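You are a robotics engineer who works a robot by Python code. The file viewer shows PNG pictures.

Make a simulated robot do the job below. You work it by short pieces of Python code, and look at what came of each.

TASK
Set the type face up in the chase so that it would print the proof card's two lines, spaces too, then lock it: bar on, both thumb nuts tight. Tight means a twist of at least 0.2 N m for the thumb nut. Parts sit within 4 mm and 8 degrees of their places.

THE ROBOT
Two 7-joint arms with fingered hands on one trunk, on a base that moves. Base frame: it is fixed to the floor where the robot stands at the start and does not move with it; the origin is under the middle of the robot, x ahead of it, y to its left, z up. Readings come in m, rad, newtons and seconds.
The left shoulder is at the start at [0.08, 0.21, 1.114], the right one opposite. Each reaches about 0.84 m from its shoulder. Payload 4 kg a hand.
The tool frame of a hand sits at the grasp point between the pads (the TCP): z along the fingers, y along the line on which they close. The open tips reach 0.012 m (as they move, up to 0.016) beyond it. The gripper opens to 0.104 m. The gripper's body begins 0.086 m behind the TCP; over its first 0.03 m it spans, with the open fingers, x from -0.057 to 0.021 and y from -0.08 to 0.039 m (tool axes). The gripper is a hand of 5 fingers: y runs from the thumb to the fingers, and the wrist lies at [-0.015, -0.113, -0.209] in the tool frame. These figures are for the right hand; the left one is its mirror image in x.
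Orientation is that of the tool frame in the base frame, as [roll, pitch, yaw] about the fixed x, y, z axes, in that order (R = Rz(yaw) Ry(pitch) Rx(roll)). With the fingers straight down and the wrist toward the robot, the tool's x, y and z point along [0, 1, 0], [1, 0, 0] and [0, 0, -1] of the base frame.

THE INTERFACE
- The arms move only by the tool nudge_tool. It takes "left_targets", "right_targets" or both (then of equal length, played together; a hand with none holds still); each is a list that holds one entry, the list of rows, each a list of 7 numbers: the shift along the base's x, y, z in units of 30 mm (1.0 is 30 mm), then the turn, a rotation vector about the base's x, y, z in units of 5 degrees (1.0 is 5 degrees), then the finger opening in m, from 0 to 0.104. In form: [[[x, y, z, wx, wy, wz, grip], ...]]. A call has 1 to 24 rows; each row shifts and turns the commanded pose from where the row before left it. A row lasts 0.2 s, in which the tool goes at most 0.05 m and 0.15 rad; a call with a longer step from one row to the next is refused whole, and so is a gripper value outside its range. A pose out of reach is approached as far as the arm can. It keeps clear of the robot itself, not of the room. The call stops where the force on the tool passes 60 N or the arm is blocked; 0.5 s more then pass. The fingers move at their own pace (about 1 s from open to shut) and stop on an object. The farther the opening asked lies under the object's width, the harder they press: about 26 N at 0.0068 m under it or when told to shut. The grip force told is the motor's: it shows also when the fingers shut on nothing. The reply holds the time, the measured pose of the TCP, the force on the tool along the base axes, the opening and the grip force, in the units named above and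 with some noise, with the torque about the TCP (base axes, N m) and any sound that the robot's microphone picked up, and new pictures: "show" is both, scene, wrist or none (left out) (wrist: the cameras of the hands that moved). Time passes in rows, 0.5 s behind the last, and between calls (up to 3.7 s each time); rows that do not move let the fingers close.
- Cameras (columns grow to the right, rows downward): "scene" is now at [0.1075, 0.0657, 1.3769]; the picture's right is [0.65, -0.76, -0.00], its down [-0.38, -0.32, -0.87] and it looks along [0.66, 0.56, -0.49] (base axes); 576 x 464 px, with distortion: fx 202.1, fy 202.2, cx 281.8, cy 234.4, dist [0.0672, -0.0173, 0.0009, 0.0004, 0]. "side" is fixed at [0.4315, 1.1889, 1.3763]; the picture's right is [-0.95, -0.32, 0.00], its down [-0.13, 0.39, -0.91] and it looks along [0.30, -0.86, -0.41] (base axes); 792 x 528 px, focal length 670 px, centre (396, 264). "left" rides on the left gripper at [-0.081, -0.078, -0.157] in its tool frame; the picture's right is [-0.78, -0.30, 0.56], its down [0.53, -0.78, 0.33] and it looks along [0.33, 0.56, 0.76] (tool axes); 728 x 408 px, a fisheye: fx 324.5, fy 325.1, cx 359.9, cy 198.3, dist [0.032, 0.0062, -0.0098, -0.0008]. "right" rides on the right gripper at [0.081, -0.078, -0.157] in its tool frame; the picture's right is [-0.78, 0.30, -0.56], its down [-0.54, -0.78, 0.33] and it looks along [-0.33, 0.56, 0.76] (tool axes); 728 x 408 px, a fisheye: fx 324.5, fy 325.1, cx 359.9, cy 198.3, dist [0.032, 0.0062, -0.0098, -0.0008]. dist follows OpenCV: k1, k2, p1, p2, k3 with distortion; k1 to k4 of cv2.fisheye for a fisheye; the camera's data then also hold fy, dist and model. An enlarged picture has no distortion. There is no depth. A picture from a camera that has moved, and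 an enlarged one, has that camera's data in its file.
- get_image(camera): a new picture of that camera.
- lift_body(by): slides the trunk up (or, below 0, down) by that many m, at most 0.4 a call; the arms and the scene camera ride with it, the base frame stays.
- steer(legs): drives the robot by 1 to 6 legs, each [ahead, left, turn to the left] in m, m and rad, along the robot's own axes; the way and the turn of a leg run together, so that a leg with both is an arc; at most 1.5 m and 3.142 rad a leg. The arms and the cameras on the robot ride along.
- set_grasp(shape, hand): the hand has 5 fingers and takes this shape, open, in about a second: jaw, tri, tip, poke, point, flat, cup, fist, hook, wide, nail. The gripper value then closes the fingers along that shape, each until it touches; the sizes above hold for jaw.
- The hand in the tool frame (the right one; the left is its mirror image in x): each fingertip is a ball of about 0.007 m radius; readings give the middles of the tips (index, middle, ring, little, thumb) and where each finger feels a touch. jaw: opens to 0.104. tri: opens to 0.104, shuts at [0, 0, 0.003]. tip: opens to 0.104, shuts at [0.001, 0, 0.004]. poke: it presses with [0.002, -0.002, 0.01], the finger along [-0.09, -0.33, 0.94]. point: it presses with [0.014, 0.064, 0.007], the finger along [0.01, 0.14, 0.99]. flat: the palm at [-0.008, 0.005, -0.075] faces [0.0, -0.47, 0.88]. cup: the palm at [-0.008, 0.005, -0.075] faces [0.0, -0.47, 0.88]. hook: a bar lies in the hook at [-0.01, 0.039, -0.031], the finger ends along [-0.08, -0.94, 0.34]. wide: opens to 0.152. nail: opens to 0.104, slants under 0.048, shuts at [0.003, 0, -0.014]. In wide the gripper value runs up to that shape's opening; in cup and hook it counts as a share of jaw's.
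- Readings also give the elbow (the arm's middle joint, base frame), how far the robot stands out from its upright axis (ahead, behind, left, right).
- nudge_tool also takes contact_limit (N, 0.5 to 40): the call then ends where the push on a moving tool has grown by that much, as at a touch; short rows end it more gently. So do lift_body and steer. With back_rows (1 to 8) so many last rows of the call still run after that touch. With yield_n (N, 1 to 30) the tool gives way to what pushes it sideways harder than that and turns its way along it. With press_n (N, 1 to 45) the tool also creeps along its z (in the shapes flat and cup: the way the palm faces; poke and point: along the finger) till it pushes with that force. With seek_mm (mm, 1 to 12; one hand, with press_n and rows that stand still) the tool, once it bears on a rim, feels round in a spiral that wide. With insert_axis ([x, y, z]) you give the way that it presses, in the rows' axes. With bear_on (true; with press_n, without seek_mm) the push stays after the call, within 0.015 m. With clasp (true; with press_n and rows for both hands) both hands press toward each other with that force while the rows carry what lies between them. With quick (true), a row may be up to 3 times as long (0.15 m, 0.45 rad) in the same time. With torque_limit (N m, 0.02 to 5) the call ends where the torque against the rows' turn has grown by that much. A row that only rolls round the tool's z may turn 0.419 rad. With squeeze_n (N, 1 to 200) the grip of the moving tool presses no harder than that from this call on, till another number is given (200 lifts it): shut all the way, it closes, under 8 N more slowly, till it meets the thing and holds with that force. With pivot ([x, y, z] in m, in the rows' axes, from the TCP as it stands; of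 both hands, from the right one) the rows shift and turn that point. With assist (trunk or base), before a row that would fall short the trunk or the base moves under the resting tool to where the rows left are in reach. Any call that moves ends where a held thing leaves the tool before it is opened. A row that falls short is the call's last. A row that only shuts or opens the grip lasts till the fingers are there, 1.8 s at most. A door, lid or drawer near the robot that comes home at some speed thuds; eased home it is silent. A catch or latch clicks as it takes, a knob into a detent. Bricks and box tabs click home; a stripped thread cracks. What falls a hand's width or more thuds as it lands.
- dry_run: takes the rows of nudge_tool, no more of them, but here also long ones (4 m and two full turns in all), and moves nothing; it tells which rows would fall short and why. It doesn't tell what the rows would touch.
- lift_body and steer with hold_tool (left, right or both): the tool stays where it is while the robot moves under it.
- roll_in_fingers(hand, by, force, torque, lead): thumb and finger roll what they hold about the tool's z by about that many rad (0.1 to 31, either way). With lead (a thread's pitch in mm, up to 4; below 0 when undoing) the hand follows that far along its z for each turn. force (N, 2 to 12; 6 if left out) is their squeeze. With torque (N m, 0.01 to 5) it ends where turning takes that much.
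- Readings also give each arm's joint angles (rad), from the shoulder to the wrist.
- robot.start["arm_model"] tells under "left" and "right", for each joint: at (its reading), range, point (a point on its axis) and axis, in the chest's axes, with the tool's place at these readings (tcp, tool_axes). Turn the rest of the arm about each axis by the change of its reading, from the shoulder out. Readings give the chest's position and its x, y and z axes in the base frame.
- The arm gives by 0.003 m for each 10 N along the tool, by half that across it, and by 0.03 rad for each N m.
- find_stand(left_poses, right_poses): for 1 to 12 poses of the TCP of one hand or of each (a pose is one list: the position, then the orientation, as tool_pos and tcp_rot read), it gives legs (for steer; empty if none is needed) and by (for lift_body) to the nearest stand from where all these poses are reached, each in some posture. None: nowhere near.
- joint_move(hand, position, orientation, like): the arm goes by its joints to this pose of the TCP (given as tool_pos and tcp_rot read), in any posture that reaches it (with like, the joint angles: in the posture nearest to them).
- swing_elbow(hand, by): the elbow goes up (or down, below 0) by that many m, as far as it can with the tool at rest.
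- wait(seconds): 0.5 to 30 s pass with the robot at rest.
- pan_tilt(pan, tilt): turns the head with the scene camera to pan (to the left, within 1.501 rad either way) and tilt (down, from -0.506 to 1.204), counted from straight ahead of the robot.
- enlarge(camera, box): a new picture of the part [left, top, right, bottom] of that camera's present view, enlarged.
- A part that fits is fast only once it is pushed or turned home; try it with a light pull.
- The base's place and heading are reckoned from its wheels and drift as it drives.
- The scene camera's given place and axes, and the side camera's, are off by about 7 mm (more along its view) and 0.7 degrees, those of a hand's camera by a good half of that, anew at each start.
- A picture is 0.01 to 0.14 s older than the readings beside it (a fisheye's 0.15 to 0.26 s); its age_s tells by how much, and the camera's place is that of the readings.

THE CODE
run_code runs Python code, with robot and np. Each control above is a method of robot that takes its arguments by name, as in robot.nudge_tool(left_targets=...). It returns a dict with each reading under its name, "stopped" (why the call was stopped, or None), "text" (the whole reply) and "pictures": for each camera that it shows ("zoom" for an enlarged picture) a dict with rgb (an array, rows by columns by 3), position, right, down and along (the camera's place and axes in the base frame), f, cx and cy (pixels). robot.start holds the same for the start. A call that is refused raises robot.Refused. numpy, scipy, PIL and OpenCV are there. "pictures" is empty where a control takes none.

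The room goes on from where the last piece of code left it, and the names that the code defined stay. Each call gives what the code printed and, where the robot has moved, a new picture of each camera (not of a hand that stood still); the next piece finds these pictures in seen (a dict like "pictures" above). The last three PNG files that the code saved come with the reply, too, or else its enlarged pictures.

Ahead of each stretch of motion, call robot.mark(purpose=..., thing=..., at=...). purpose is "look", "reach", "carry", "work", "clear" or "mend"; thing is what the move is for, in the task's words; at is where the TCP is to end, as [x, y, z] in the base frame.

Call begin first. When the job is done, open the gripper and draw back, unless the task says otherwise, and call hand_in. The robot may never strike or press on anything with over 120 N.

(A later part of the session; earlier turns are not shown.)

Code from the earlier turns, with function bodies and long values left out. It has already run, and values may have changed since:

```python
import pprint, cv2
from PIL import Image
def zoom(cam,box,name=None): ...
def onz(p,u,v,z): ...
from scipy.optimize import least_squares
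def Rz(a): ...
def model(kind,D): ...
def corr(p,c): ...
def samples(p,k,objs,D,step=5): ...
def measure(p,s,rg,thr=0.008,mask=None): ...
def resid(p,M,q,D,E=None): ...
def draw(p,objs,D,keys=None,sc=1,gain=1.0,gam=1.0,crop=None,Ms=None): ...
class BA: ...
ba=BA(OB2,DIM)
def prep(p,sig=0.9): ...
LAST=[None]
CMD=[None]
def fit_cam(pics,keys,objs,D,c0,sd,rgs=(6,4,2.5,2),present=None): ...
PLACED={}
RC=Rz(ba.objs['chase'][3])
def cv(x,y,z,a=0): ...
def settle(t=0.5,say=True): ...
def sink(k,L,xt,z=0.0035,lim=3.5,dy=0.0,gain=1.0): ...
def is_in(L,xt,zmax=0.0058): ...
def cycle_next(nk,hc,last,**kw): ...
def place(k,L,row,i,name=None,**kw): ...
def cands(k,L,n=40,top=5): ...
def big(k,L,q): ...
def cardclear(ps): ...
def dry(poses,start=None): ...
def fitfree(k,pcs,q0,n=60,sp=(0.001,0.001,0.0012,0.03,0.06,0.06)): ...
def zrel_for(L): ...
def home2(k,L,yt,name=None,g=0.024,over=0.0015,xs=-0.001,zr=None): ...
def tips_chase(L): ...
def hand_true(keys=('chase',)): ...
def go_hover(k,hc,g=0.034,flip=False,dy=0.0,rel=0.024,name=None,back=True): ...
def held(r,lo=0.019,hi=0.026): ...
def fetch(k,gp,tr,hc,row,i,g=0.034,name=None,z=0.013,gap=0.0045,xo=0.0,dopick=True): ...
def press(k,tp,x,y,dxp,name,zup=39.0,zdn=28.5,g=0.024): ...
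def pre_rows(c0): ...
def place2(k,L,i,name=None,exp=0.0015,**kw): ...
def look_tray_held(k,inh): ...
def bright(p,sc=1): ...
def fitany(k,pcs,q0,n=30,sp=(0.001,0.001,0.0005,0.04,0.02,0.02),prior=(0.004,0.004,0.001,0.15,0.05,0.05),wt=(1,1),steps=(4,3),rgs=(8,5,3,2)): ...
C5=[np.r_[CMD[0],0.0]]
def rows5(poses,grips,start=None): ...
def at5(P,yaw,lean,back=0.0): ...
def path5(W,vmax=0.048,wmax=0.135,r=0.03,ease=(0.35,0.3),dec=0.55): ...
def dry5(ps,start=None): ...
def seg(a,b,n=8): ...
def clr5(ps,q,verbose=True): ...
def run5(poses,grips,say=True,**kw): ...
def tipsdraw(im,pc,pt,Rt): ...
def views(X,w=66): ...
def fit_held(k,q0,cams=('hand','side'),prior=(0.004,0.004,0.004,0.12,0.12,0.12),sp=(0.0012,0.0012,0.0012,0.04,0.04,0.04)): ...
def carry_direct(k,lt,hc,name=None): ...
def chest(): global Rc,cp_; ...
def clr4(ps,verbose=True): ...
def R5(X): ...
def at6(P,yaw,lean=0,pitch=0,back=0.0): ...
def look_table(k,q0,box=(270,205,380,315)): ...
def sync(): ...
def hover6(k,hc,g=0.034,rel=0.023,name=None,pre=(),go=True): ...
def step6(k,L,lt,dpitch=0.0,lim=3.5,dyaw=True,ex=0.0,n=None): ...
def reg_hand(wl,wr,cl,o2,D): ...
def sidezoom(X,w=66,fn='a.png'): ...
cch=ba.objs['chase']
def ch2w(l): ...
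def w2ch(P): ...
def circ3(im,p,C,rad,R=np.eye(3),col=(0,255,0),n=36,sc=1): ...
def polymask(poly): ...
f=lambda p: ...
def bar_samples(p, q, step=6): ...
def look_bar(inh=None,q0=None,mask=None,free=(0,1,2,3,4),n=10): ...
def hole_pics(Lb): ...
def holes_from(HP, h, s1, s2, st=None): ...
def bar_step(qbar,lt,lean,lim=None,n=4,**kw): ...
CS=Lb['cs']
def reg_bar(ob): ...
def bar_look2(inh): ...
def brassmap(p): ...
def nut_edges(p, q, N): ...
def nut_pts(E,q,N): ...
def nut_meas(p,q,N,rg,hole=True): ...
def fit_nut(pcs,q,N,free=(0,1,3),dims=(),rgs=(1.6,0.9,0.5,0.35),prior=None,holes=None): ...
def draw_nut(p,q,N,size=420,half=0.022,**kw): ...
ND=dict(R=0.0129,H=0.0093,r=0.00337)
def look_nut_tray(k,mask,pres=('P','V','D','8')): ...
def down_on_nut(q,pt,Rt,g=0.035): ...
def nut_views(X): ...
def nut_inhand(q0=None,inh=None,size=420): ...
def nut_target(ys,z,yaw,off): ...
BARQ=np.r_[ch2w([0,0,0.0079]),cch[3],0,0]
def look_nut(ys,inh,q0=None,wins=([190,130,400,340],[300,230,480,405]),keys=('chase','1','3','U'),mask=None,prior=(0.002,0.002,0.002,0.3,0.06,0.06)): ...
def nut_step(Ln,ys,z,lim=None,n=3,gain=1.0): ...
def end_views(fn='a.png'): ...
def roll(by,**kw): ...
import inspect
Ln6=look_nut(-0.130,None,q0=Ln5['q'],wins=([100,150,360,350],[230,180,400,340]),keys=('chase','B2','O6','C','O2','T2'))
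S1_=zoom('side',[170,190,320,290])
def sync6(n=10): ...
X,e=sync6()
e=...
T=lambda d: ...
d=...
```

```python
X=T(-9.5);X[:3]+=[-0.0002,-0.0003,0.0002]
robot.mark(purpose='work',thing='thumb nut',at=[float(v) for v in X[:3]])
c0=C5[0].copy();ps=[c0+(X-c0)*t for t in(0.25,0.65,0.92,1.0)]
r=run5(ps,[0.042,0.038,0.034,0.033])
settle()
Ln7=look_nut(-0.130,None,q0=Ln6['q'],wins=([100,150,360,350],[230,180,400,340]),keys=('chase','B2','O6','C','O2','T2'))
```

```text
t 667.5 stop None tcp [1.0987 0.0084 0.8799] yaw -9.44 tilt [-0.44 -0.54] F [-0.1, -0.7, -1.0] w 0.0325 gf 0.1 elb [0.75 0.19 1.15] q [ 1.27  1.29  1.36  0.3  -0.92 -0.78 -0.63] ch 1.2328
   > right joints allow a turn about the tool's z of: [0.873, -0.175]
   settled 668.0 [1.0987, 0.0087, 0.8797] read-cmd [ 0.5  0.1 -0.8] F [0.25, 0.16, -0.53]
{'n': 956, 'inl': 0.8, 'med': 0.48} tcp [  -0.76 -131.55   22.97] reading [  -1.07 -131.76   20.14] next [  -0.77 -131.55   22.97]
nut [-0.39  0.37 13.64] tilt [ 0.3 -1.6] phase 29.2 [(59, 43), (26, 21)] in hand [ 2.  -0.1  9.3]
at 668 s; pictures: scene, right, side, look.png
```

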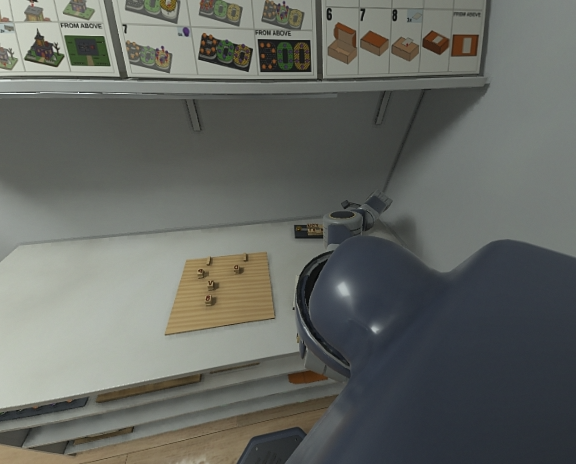

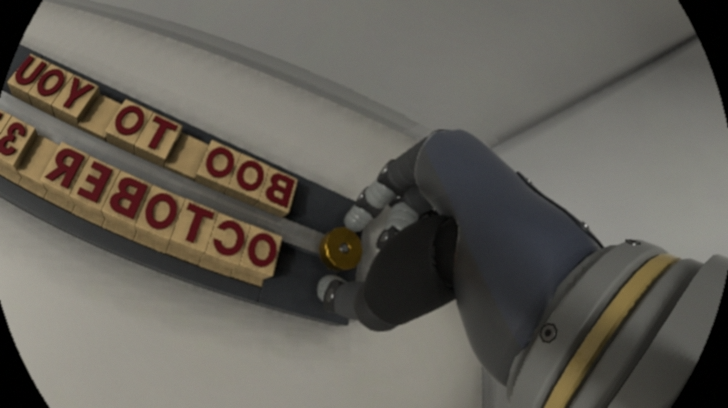

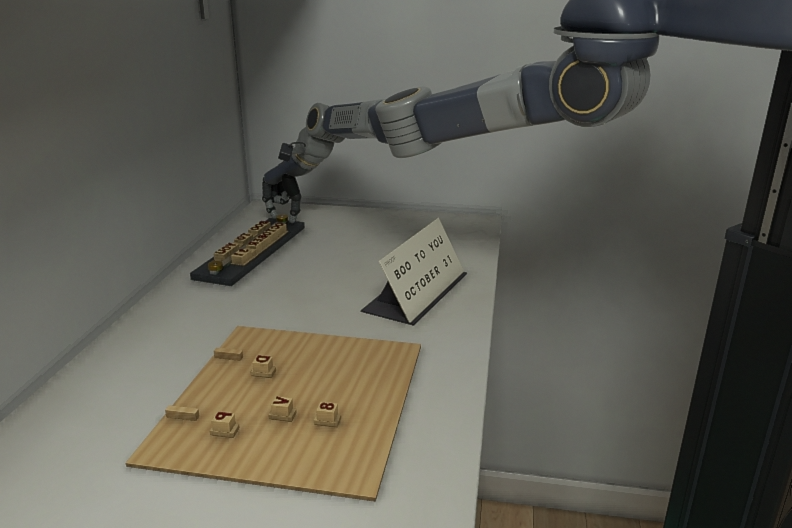

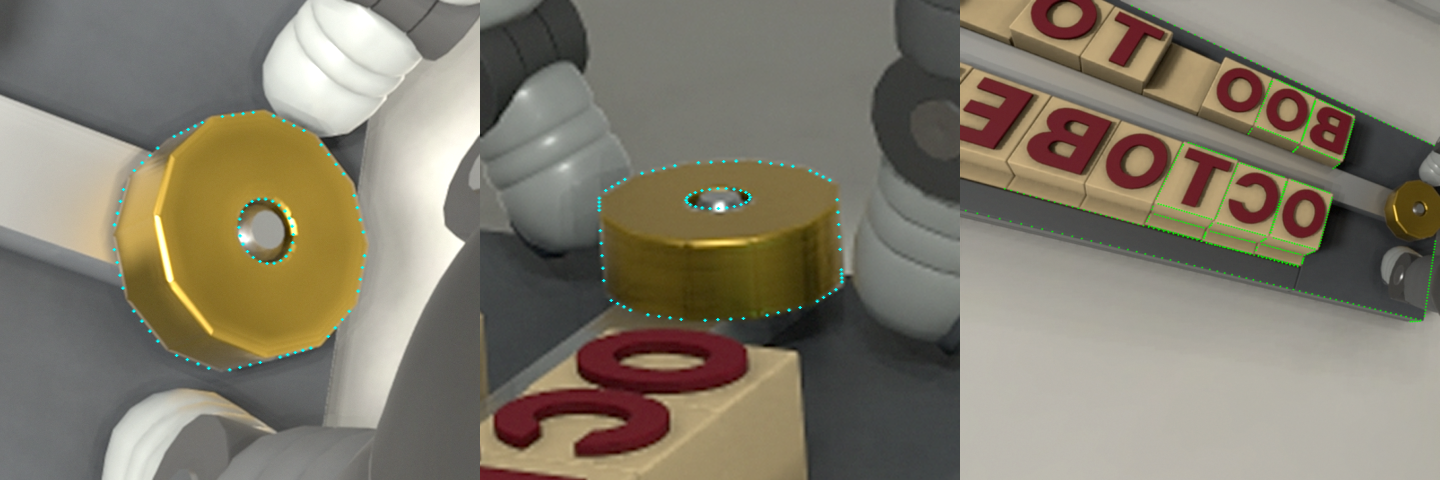

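```python
X=C5[0].copy()
r=run5([X],0.0,squeeze_n=26)
print({k:v for k,v in r.items() if k.startswith('right') and k not in('right_joint angles',)})
```

```text
t 669.4 stop None tcp [1.098  0.0054 0.8798] yaw -9.50 tilt [-0.44 -0.54] F [-2.1, -2.6, -0.6] w 0.0193 gf 26.5 elb [0.75 0.19 1.15] q [ 1.27  1.29  1.36  0.29 -0.92 -0.78 -0.62] ch 1.234
   > right_mean force: [-0.37, -0.86, -0.03]
   > right_touch: [[0.0016, 0.0128, 0.0027], -, -, -, [0.0012, -0.0096, 0.0033]]
   > right joints allow a turn about the tool's z of: [0.873, -0.175]
{'right_tool_pos': [1.098, 0.0054, 0.8798], 'right_tcp_rot': [3.131, 0.006, 1.405], 'right_wrist_force': [-2.1, -2.6, -0.6], 'right_mean force': [-0.37, -0.86, -0.03], 'right_moment': [-0.01, -0.02, -0.08], 'right_gripper_width': 0.0193, 'right_gripper_force': 26.5, 'right_shape': 'tip', 'right_fingertips': [[-0.0001, 0.0174, 0.003], [-0.0092, -0.0037, -0.0543], [-0.025, -0.0073, -0.061], [-0.0359, -0.0085, -0.0657], [0.0006, -0.0158, 0.0022]], 'right_touch': [[0.0016, 0.0128, 0.0027], None, None, None, [0.0012, -0.0096, 0.0033]], 'right_elbow': [0.7477, 0.1939, 1.1456], "right joints allow a turn about the tool's z of": [0.873, -0.175]}
at 669 s; pictures: scene, right, side
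```

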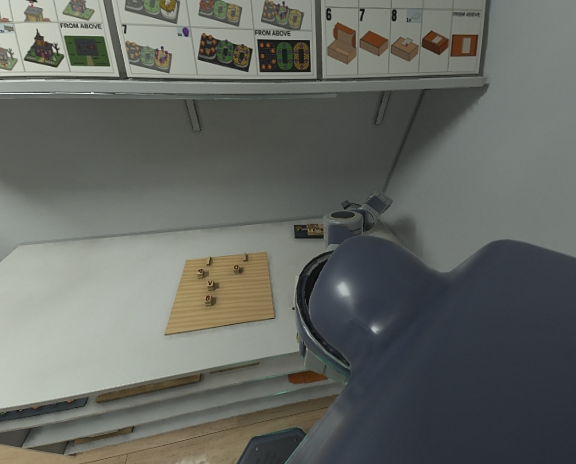

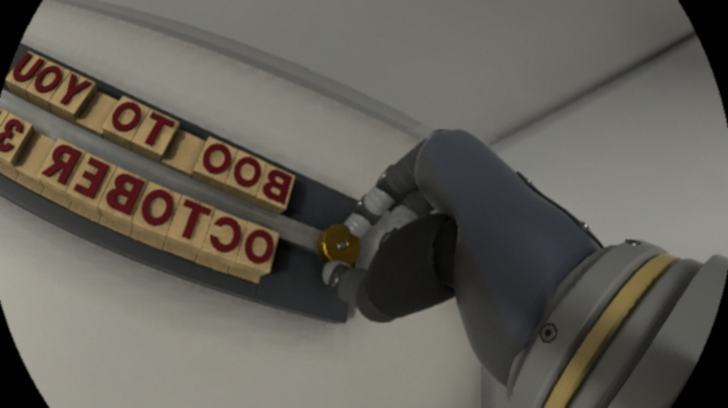

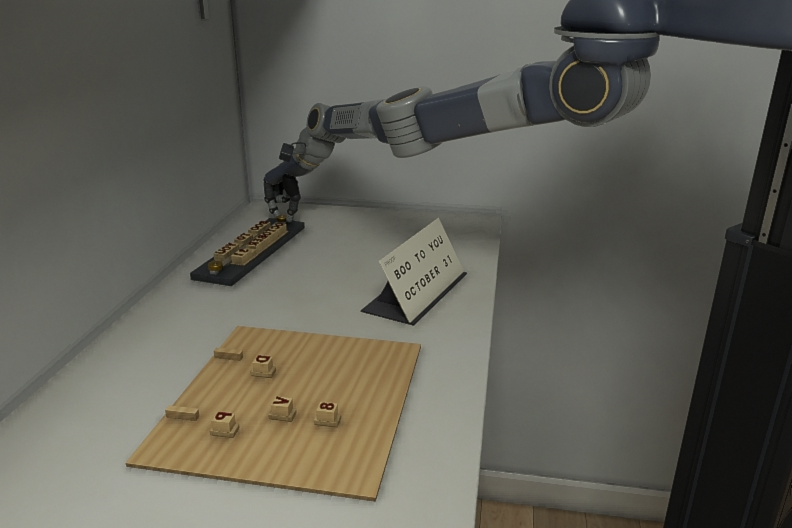

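```python
c0=C5[0].copy();ps=[c0+np.array([0,0,0,-np.radians(1.5*i),0,0]) for i in range(1,17)]
r=run5(ps,0.0,torque_limit=0.35)
def ld(r): print('M',r['right_moment'],'F',r['right_wrist_force'],r.get('right_mean force'),'gf',r['right_gripper_force'],'touch',r.get('right_touch'),'tips',r['right_fingertips'][0],r['right_fingertips'][4],[k for k in r if 'sound' in k or 'hear' in k])
ld(r);print(r['text'][r['text'].find('head pan'):])
w=settle();ld(w)
Ln8=look_nut(-0.130,None,q0=Ln7['q'],wins=([100,150,360,350],[230,180,400,340]),keys=('chase','B2','O6','C','O2','T2'))
```

```text
t 672.9 stop None tcp [1.0962 0.004  0.8799] yaw -33.33 tilt [-0.75 -0.1 ] F [-4.1, -3.7, 0.3] w 0.0172 gf 26.5 elb [0.75 0.23 1.13] q [ 1.14  1.25  1.25  0.4  -1.18 -0.74  0.03] ch 1.2338
   > right_touch: [[0.001, 0.0112, 0.0027], -, -, -, [0.0003, -0.0098, 0.0013]]
   > right joints allow a turn about the tool's z of: [0.349, -0.524]
M [0.0, -0.02, 0.13] F [-4.1, -3.7, 0.3] None gf 26.5 touch [[0.001, 0.0112, 0.0027], None, None, None, [0.0003, -0.0098, 0.0013]] tips [0.0018, 0.0131, 0.0033] [-0.0032, -0.0135, 0.0028] []
head pan, tilt: [-0.949, 0.721]
   settled 673.4 [1.0958, 0.0037, 0.8799] read-cmd [-2.4 -4.9 -0.6] F [-4.25, -4.78, 0.04]
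M [-0.01, -0.02, 0.14] F [-5.4, -4.6, -0.4] [-4.25, -4.78, 0.04] gf 26.0 touch [[0.0016, 0.0105, 0.0037], None, None, None, [-0.0005, -0.01, 0.0016]] tips [0.0018, 0.0131, 0.0033] [-0.0032, -0.0135, 0.0028] []
{'n': 1045, 'inl': 0.9, 'med': 0.32} tcp [  -2.65 -136.34   22.17] reading [  -4.12 -136.68   20.34] next [  -2.69 -136.74   21.84]
nut [-0.08 -0.07 12.99] tilt [-0.  -4.5] phase 28.4 [(63, 41), (25, 20)] in hand [ 6.7 -1.6  9.1]
at 673 s; pictures: scene, right, side, look.png
```

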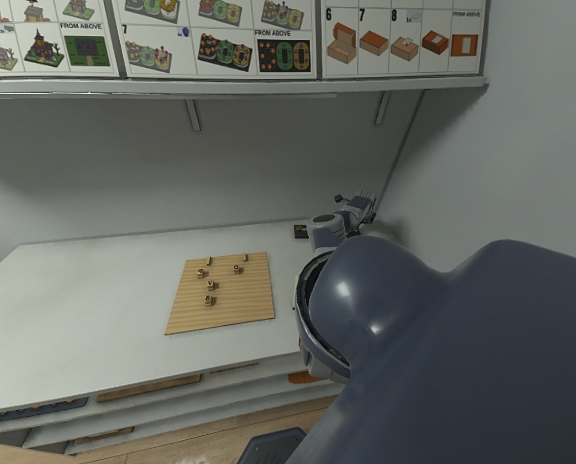

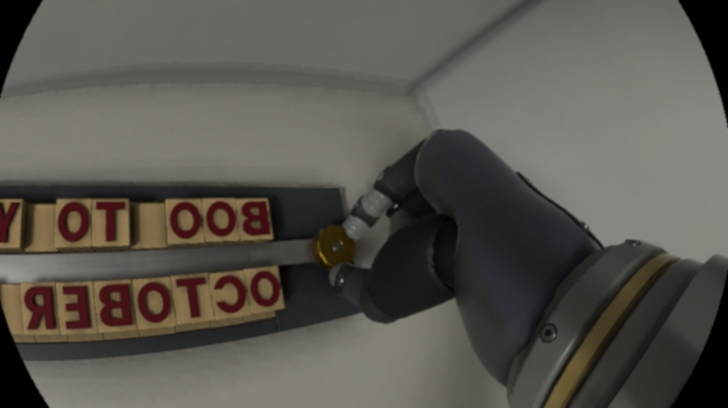

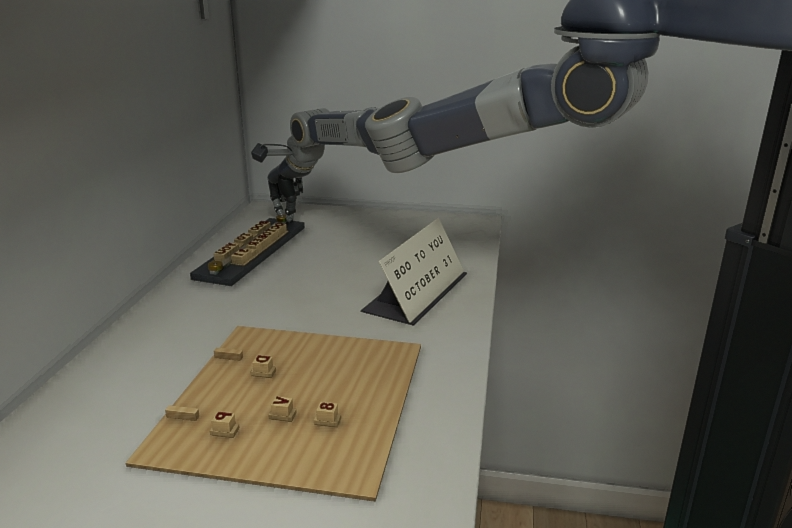

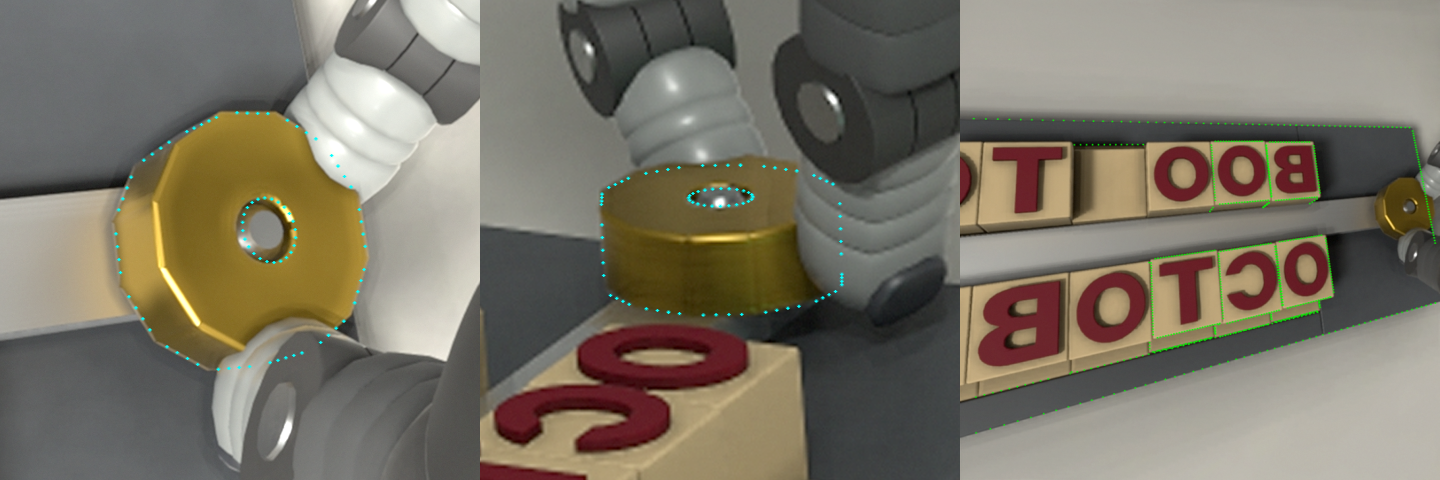

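```python
c0=C5[0].copy();sh=np.array([0.0014,0.0030,0])
ps=[c0+np.r_[sh*min(1,i/4),-np.radians(1.5*i),0,0] for i in range(1,13)]
print(dry5(ps))
r=run5(ps,0.0,torque_limit=0.17)
ld(r);print(r['text'][r['text'].find('head pan'):])
w=settle();ld(w)
Ln9=look_nut(-0.130,None,q0=Ln7['q'],wins=([100,150,360,350],[230,180,400,340]),keys=('chase','B2','O6','C','O2','T2'))
```

```text
every row is in reach
t 674.9 stop stopped in row 6 (right hand): the held thing left the tool; the commanded pose is now the measured one tcp [1.095  0.0069 0.8845] yaw -40.61 tilt [-0.82 -0.25] F [-3.8, -1.0, 5.9] w 0.0036 gf 0.1 elb [0.75 0.24 1.13] q [ 1.13  1.25  1.18  0.38 -1.26 -0.77  0.26] ch 1.2339
   > right_touch: [[0.0068, 0.0051, 0.0036], -, -, -, -]
   > right joints allow a turn about the tool's z of: [0.349, -0.698]
   > stopped in row 6 (right hand): the held thing left the tool; the commanded pose is now the measured one
M [0.01, -0.02, 0.0] F [-3.8, -1.0, 5.9] None gf 0.1 touch [[0.0068, 0.0051, 0.0036], None, None, None, None] tips [0.0019, 0.0018, 0.0019] [0.0009, -0.0126, 0.0028] []
head pan, tilt: [-0.949, 0.721]
stopped in row 6 (right hand): the held thing left the tool; the commanded pose is now the measured one
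   settled 675.5 [1.0959, 0.0046, 0.8839] read-cmd [-3.7 -7.   3.4] F [-3.81, -1.25, 4.6]
M [0.01, 0.02, -0.01] F [-3.0, -2.0, 3.9] [-3.81, -1.25, 4.6] gf 26.4 touch None tips [0.0033, -0.0014, 0.0022] [-0.0016, -0.008, 0.0028] []
{'n': 236, 'inl': 0.63, 'med': 0.81} tcp [  -2.8  -136.29   25.98] reading [  -3.99 -135.78   24.34] next [  -2.76 -135.93   26.88]
nut [-0.42  0.68 13.38] tilt [ 3.  -6.6] phase 6.5 [(21, 14), (12, 10)] in hand [ 6.9 -3.1 12.5]
at 675 s; pictures: scene, right, side, look.png
```

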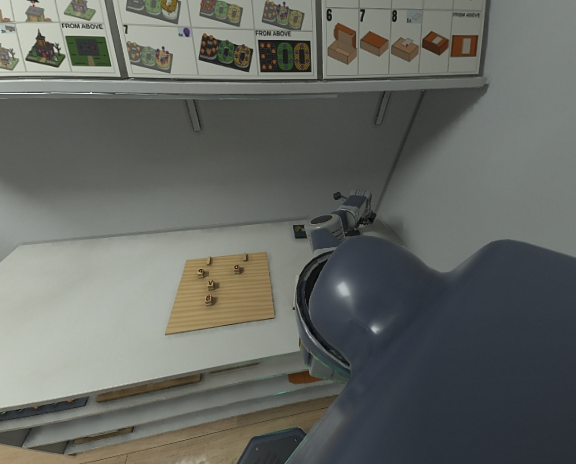

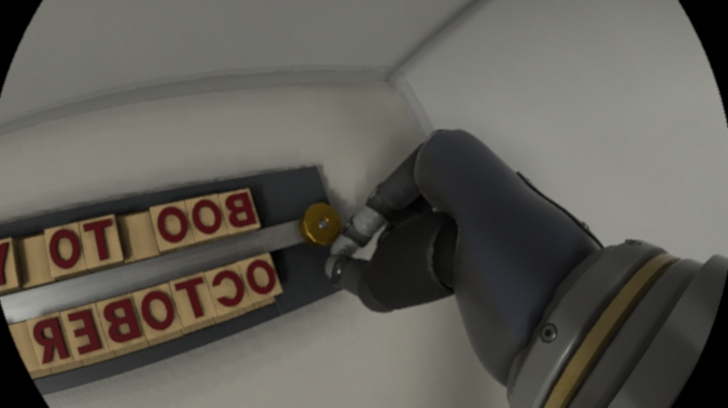

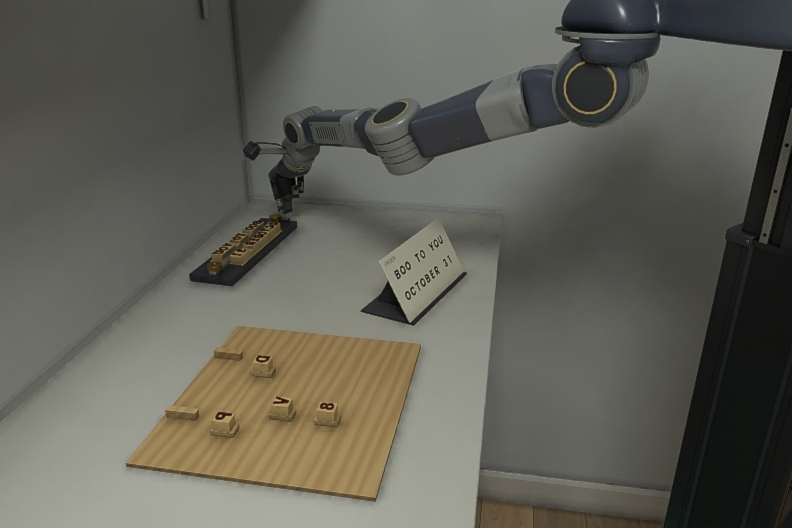

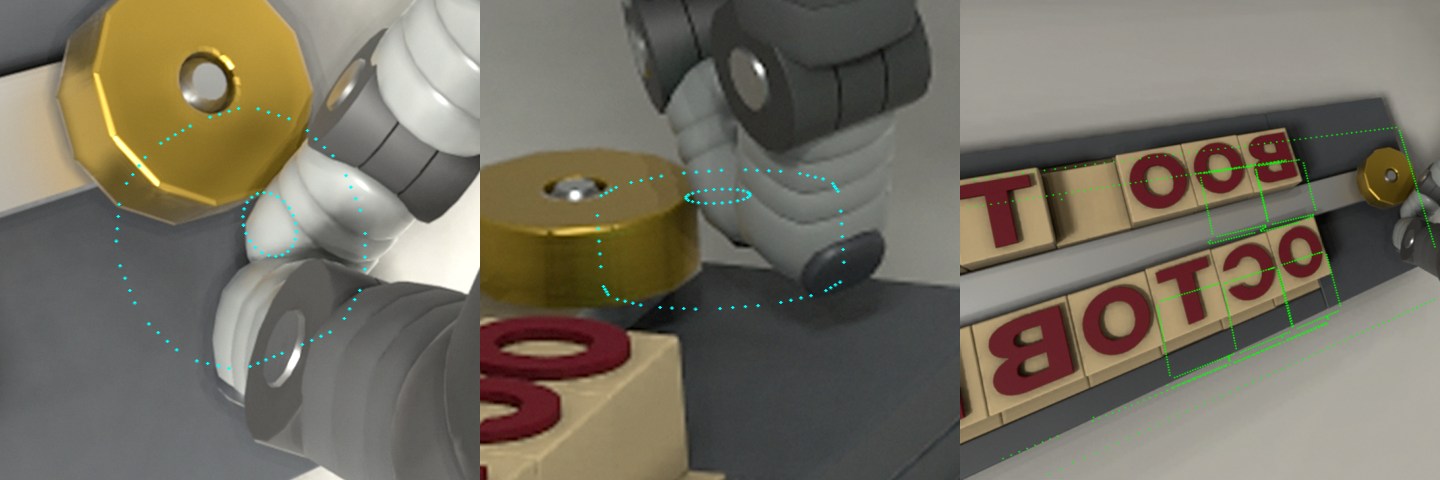

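```python
S2_=zoom('side',[170,190,320,290])
Image.fromarray(np.hstack([bright(S1_),bright(S2_)])).save('a.png')
z=zoom('right',[170,130,410,330]);Image.fromarray(bright(z)).save('b.png')
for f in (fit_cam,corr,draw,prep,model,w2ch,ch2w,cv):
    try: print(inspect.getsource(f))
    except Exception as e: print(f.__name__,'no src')
```

```text
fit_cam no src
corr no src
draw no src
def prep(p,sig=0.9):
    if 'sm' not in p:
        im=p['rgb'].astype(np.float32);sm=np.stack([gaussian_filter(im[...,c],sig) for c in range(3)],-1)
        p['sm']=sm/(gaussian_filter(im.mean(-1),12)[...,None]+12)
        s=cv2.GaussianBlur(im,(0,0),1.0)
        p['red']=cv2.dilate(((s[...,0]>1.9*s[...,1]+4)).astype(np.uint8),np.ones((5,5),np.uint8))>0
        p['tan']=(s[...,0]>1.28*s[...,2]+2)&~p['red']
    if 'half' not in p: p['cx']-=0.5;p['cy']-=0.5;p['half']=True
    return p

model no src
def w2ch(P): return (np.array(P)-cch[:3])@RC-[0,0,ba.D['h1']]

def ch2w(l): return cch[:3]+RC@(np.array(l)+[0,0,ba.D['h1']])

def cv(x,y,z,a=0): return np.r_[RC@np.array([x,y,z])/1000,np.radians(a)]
at 675 s; pictures: a.png, b.png
```

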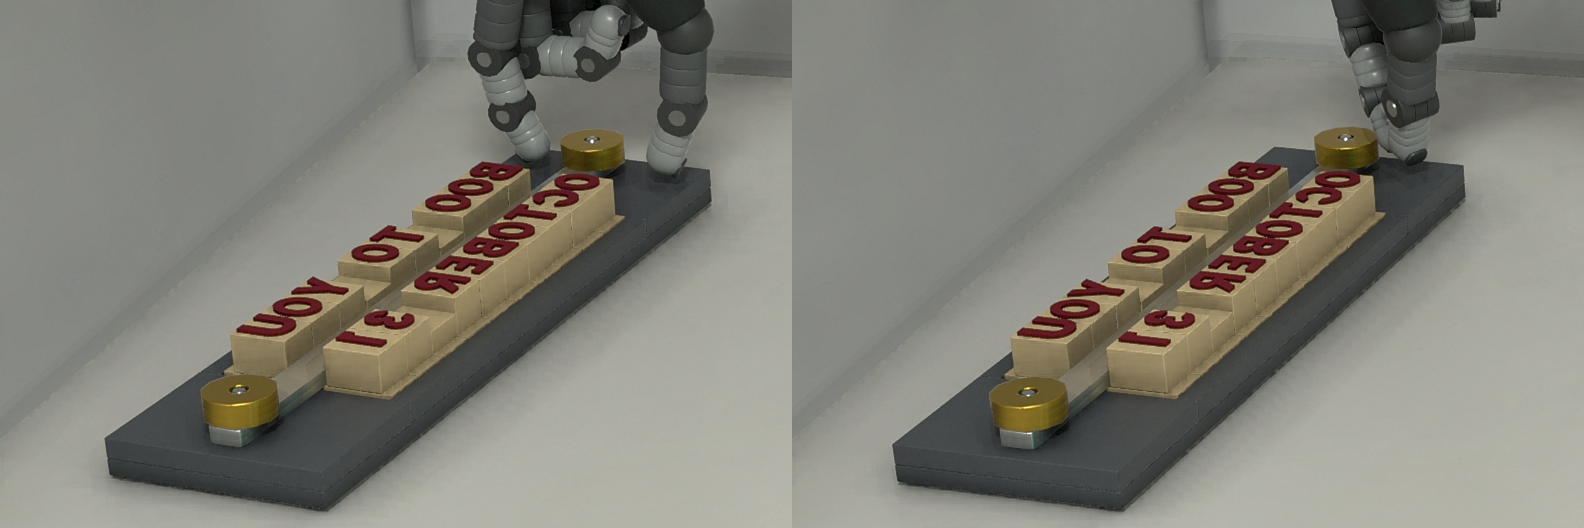

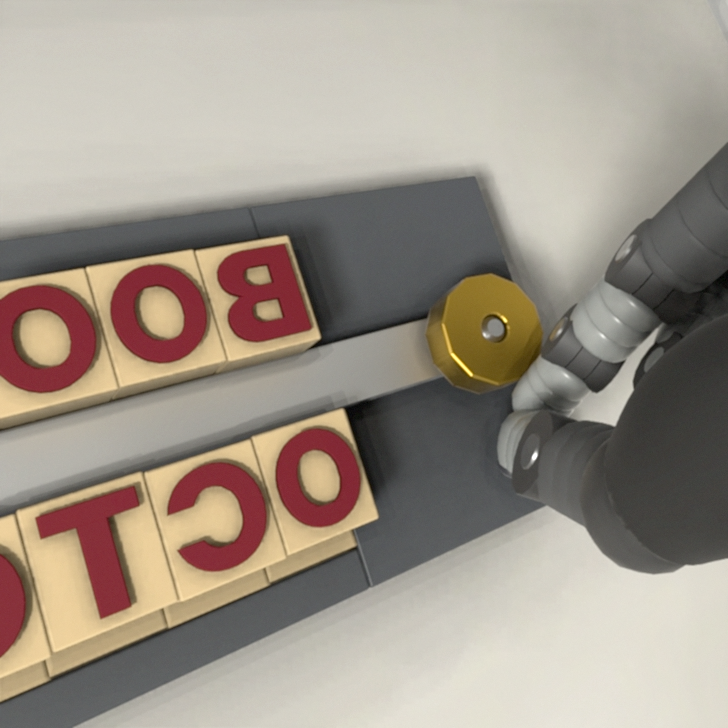

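```python
import types
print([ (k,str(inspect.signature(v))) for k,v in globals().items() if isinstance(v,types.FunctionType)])
print(cch,BARQ,PLACED['B2'])
```

```text
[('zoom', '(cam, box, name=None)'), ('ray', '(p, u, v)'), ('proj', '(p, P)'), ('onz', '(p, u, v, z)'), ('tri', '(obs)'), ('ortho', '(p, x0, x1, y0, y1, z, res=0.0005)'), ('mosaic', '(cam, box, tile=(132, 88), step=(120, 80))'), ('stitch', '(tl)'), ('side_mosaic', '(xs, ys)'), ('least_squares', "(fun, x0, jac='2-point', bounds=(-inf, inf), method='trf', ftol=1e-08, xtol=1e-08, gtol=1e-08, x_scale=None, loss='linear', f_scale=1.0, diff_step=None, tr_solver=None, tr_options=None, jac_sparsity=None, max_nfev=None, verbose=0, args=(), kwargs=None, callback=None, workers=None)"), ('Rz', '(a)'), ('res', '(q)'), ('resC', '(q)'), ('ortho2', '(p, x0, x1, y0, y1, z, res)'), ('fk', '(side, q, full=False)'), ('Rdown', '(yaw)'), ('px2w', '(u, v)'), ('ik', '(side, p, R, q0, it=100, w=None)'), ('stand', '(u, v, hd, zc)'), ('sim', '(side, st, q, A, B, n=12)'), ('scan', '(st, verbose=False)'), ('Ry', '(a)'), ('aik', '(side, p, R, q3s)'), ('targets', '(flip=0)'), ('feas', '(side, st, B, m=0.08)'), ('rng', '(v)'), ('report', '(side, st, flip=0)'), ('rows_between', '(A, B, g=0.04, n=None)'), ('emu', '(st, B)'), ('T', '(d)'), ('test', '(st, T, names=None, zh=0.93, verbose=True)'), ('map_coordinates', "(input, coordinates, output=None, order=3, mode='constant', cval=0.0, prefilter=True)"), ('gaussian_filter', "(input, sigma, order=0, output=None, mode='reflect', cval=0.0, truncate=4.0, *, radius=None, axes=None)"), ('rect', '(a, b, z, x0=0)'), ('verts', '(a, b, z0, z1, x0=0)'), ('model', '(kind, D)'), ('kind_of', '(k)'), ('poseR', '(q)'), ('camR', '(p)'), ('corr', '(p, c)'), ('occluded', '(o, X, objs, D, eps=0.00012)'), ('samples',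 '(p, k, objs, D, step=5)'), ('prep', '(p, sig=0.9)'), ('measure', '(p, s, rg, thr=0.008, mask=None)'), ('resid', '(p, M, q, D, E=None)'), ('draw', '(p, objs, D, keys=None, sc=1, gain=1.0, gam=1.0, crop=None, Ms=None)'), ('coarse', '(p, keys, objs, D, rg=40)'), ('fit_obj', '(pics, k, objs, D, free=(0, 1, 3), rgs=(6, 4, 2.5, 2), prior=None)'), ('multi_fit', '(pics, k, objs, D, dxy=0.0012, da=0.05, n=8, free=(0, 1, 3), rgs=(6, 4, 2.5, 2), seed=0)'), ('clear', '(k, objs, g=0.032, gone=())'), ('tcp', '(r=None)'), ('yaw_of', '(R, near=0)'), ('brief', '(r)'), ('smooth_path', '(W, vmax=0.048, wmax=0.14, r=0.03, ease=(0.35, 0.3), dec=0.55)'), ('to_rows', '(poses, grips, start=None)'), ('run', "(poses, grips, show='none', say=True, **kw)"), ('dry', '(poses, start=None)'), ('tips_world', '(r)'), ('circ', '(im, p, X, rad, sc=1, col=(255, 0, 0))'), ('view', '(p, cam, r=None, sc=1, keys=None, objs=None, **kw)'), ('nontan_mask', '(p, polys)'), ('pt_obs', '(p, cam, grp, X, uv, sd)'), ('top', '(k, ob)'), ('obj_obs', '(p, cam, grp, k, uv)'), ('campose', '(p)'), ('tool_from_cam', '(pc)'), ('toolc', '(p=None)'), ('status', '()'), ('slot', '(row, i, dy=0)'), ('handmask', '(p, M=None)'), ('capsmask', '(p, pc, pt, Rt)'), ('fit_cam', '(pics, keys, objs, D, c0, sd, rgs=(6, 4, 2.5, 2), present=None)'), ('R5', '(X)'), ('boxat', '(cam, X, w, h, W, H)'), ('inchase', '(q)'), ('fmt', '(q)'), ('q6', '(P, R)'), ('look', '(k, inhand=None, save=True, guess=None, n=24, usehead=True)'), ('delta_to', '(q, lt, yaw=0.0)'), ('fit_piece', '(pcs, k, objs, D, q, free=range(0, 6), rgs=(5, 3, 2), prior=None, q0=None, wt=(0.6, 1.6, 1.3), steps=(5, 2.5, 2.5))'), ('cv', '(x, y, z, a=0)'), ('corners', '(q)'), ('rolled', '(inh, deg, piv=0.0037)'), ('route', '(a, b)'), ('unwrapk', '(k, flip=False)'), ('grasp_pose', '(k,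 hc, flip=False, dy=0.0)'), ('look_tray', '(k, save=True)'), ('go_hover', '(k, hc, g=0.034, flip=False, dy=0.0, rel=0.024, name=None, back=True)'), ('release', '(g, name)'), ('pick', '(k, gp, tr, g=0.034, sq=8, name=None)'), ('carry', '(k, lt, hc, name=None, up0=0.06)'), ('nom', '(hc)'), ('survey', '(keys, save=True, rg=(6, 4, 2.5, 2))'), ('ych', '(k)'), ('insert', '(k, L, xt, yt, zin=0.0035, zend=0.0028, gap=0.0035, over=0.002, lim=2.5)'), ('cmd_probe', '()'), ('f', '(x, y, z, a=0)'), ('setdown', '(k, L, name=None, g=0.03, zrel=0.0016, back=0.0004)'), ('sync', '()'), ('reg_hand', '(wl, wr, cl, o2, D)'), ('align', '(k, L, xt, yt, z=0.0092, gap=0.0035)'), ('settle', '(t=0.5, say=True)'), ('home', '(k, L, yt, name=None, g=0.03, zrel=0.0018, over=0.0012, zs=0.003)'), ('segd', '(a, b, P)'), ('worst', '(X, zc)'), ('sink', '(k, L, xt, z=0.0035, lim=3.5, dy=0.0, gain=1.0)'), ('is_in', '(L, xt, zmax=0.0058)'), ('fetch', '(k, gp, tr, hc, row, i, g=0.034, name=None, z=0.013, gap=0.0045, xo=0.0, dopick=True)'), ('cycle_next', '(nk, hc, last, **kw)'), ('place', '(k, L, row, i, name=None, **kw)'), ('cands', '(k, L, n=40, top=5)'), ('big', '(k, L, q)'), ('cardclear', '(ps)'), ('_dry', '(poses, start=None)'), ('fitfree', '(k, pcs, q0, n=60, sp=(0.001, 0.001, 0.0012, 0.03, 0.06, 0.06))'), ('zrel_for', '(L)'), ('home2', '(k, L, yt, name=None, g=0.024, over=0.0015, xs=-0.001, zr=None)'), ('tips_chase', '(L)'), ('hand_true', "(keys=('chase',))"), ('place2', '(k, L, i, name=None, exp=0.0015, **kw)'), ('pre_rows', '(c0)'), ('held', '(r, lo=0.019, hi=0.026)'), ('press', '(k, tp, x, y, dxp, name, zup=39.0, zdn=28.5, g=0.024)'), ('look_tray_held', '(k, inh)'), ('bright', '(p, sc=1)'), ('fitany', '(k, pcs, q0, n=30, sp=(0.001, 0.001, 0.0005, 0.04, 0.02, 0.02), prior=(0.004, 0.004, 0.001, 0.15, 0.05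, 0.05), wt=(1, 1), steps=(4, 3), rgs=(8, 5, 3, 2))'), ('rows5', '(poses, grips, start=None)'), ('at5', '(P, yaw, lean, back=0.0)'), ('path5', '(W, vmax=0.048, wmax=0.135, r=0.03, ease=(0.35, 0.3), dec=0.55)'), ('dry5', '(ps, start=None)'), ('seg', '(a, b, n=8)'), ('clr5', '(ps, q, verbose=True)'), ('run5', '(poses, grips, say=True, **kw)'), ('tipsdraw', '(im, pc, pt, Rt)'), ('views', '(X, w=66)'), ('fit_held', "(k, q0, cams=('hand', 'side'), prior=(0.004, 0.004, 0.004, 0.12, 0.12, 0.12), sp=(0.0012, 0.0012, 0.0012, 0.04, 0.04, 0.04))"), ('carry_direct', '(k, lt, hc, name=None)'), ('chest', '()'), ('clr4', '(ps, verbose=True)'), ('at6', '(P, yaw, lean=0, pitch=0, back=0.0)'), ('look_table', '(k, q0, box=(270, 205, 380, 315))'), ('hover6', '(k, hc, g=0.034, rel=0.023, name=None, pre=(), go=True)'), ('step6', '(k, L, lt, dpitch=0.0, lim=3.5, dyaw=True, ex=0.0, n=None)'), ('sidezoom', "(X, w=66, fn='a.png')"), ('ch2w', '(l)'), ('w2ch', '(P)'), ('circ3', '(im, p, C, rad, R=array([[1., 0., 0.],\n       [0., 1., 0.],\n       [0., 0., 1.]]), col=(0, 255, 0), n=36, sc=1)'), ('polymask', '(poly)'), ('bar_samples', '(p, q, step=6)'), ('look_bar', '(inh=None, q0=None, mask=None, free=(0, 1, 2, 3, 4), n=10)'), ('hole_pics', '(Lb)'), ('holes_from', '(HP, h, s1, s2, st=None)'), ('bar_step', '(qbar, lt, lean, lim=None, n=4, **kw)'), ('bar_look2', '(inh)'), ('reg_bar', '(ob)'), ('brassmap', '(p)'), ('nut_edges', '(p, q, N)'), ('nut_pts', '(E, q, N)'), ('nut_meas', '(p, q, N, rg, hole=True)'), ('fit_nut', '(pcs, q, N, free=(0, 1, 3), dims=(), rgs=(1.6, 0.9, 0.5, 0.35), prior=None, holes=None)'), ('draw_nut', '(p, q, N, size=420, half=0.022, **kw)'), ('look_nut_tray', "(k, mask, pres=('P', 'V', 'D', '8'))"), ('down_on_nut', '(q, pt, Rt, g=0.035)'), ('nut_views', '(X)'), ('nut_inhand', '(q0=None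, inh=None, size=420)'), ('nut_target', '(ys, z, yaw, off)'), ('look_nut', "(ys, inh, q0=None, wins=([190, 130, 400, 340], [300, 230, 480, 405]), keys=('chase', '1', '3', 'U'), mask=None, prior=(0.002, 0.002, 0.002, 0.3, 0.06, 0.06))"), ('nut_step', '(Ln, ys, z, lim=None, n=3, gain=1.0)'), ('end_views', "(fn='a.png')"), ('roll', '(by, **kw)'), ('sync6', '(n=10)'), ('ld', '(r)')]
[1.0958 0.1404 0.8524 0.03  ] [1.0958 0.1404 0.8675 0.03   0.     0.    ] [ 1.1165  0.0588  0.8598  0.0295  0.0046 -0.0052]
at 675 s; pictures: none, as the robot has not moved
```

```python
def moved(ob,m,c=None):
    c=cch[:3] if c is None else c;out={}
    for k,q in ob.items():
        q=np.array(q,float);q2=q.copy();q2[:3]=c+Rz(m[2])@(q[:3]-c)+[m[0],m[1],0];q2[3]+=m[2];out[k]=q2
    return out
ob0=dict(PLACED,chase=cch,bar=BARQ)
p=corr(prep(zoom('side',[180,200,315,290])),CS)
s=samples(p,'chase',ob0,ba.D);print(type(s),[getattr(x,'shape',x) for x in (s.values() if isinstance(s,dict) else s)] if not isinstance(s,np.ndarray) else s.shape, s.keys() if isinstance(s,dict) else '')
M=measure(p,s,4);print(type(M),{k:getattr(x,'shape',x) for k,x in M.items()} if isinstance(M,dict) else [getattr(x,'shape',x) for x in M])
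print(resid(p,M,cch,ba.D).shape)
```

```text
<class 'dict'> ['chase', (337,), (337,), (337, 2), (337, 2), (337, 2)] dict_keys(['k', 'ei', 'tt', 'uv', 'n', 'tg'])
<class 'dict'> {'k': 'chase', 'ei': (227,), 'tt': (227,), 'm': (227, 2), 'n': (227, 2), 'g': (227,), 'N': 337}
(227,)
at 675 s; pictures: 1655_zoom.png
```

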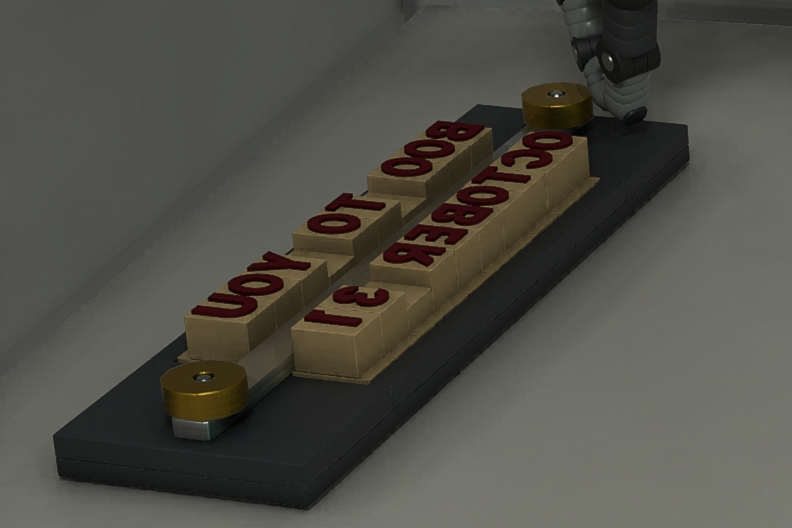

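```python
def fit_rigid(pcs,ob0,m0,keys=None,rgs=(10,6,4,2.5,2)):
    m=np.array(m0,float);keys=keys or [k for k in ob0 if k!='bar']
    for rg in rgs:
        ob=moved(ob0,m);Ms=[]
        for p in pcs:
            for k in keys:
                s=samples(p,k,ob,ba.D)
                if s is None or len(s['ei'])==0: continue
                M=measure(p,s,rg)
                if M is not None and len(M['ei']): Ms.append((p,M))
        def f(x):
            o=moved(ob0,x);return np.concatenate([resid(p,M,o[M['k']],ba.D) for p,M in Ms])
        s_=least_squares(f,m,loss='cauchy',f_scale=max(0.5,rg/4),x_scale=[0.001,0.001,0.005]);m=s_.x
    r=f(m);return m,len(r),int((np.abs(r)<0.7).sum())
pb=corr(prep(S1_),CS);pa=corr(prep(S2_),CS)
mb=fit_rigid([pb],ob0,[0,0,0],rgs=(4,2.5,2));print('before',mb)
best=[]
for m0 in([0.008,0,0.052],[0.008,0.002,0.05],[0.008,-0.002,0.056],[0.007,0.003,0.047]):
    a=fit_rigid([pa],ob0,m0);print(a);best.append(a)
ma=max(best,key=lambda a:a[2])
Image.fromarray(cv2.resize(draw(pa,moved(ob0,ma[0]),ba.D,gain=1.3,gam=0.8),None,fx=1.8,fy=1.8,interpolation=cv2.INTER_CUBIC)).save('a.png')
```

```text
before (array([-0.0002,  0.0004, -0.0015]), 687, 520)
(array([0.0075, 0.0027, 0.06  ]), 680, 442)
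(array([0.0075, 0.0028, 0.0599]), 677, 457)
(array([0.0075, 0.0027, 0.06  ]), 681, 443)
(array([0.0075, 0.0028, 0.0599]), 680, 454)
at 675 s; pictures: a.png
```

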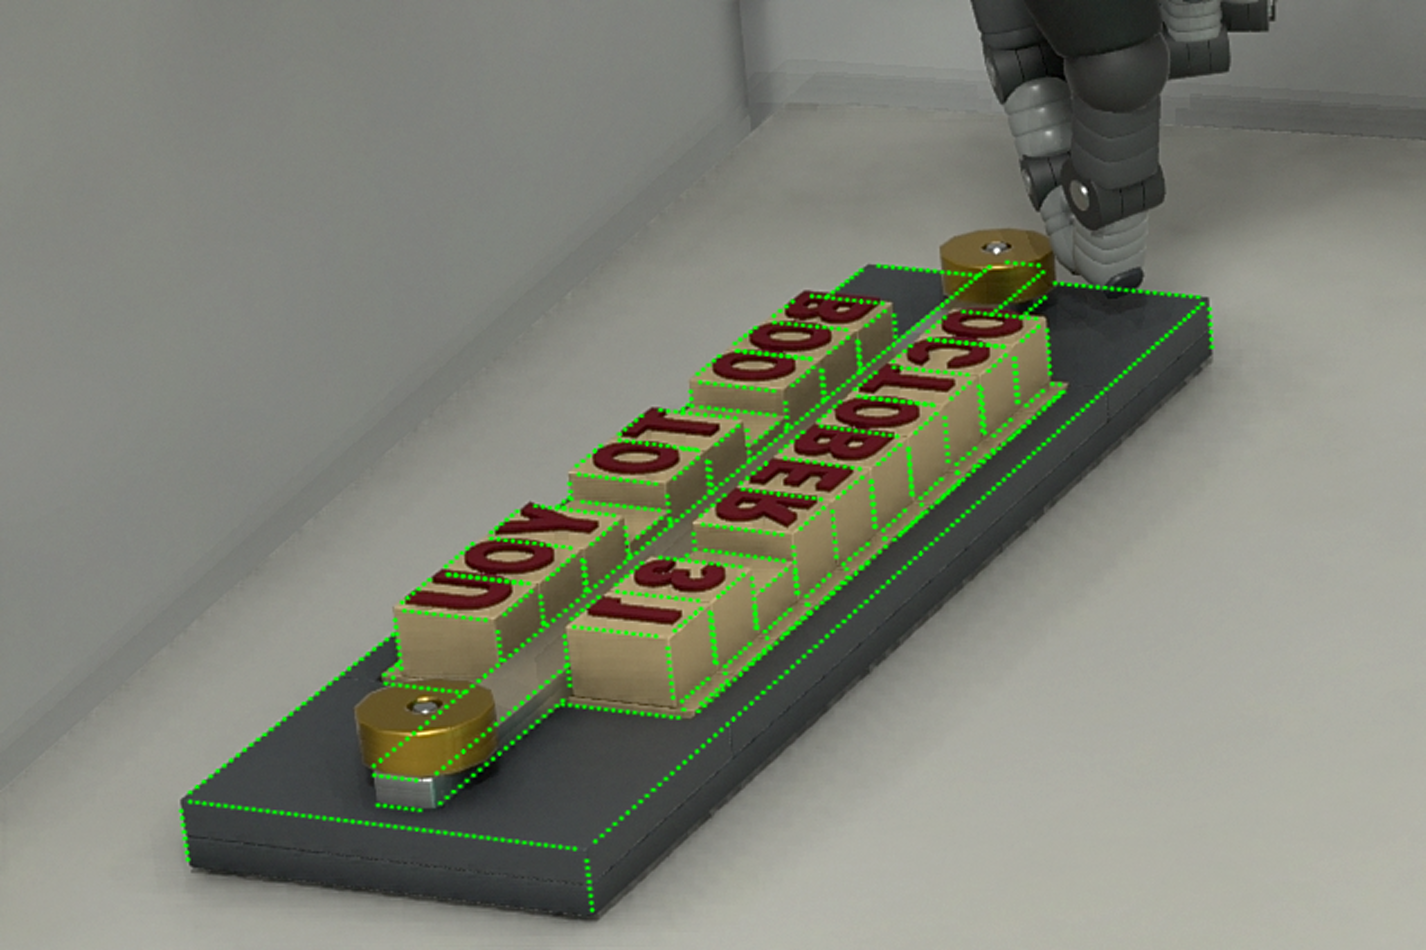

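```python
def apply_move(m):
    global cch,RC,BARQ
    c=cch[:3].copy();o=moved(dict(PLACED,chase=cch,bar=BARQ),m,c)
    for k in PLACED: PLACED[k]=o[k]
    cch=o['chase'];BARQ=o['bar'];RC=Rz(cch[3]);ba.objs['chase']=cch.copy()
CCH_ORIG=cch.copy();ph_before=Ln7['q'][3]-cch[3]
apply_move(ma[0]-mb[0]*0.5);print(cch,ch2w([0,-0.13,0.02]),ch2w([0,0.13,0.02]))
q0=np.r_[ch2w([-0.0003,-0.1297,0.0137]),ph_before+cch[3],0,0]
src=inspect.getsource(look_nut).replace("z=corr(handmask(zoom('right',[285,195,395,305]),mask),c)","z=corr(handmask(zoom('right',zb),mask),c)").replace("mask=None,","mask=None,zb=[285,195,395,305],")
exec(src)
FW=dict(wins=([100,150,360,350],[230,140,400,320]),keys=('chase','B2','O6','C','O2','T2'))
Ln10=look_nut(-0.130,None,q0=q0,zb=[270,170,380,280],**FW)
print('phase in chase: before',np.degrees(ph_before)%30,'now',np.degrees(Ln10['q'][3]-cch[3])%30)
X,e=sync6();print(X,np.degrees(X[3:]),e);C5[0]=X.copy();CMD[0]=X[:4].copy()
NF=ch2w([0,-0.13,0.0]);
for d in(10,0,-10,-20,-30,-40,-50,-60):
    print(d,dry5([np.array([NF[0]-0.001,NF[1]-0.001,0.8815,np.radians(d),0,0])]))
for u,v in((482,497),(670,515)):
    print(onz(corr(robot.get_image(camera='side')['pictures']['side'],CS),u,v,0))
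```

```text
[1.1034 0.143  0.8524 0.0907] [1.1152 0.0136 0.8796] [1.0916 0.2725 0.8796]
{'n': 955, 'inl': 0.88, 'med': 0.3} tcp [ -19.26 -136.99   25.99] reading [ -20.   -137.2    24.34] next [ -19.26 -136.99   25.99]
nut [-0.29  0.38 13.64] tilt [ 1.1 -1.4] phase 29.6 [(82, 52), (48, 35)] in hand [18.8  7.7 12.4]
phase in chase: before 27.467646976718044 now 24.455466813106206
[ 1.0971  0.0069  0.8805 -0.7086 -0.0154 -0.0042] [-40.6008  -0.8834  -0.2425] 0.0006586736993907227
10 right hand would fall short: row 1 (row 1: joint 4 at its end (1 is at the shoulder); short by 0.007 m and 0.244 rad; no clear posture reaches the last pose from here; it does with the base 0.0 m ahead and -0.1 to the left; it does with the tool turned by [-0.297, -0.436, 0.0] rad about the base axes; with assist the robot looks for a place from which the rows are in reach)
0 right hand would fall short: row 1 (row 1: joint 4 at its end (1 is at the shoulder); short by 0.004 m and 0.122 rad; the last pose is in reach with the trunk moved by -0.05 m; with assist the robot looks for a place from which the rows are in reach)
-10 every row is in reach
-20 every row is in reach
-30 every row is in reach
-40 every row is in reach
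-50 every row is in reach
-60 right hand would fall short: row 1 (row 1: joint 4 at its end (1 is at the shoulder); short by 0.007 m and 0.122 rad; the last pose is in reach with the trunk moved by -0.1 m; with assist the robot looks for a place from which the rows are in reach)
[ 0.6793 -0.2601  0.    ]
[ 0.1806 -0.3697  0.    ]
at 675 s; pictures: scene, side, look.png
```

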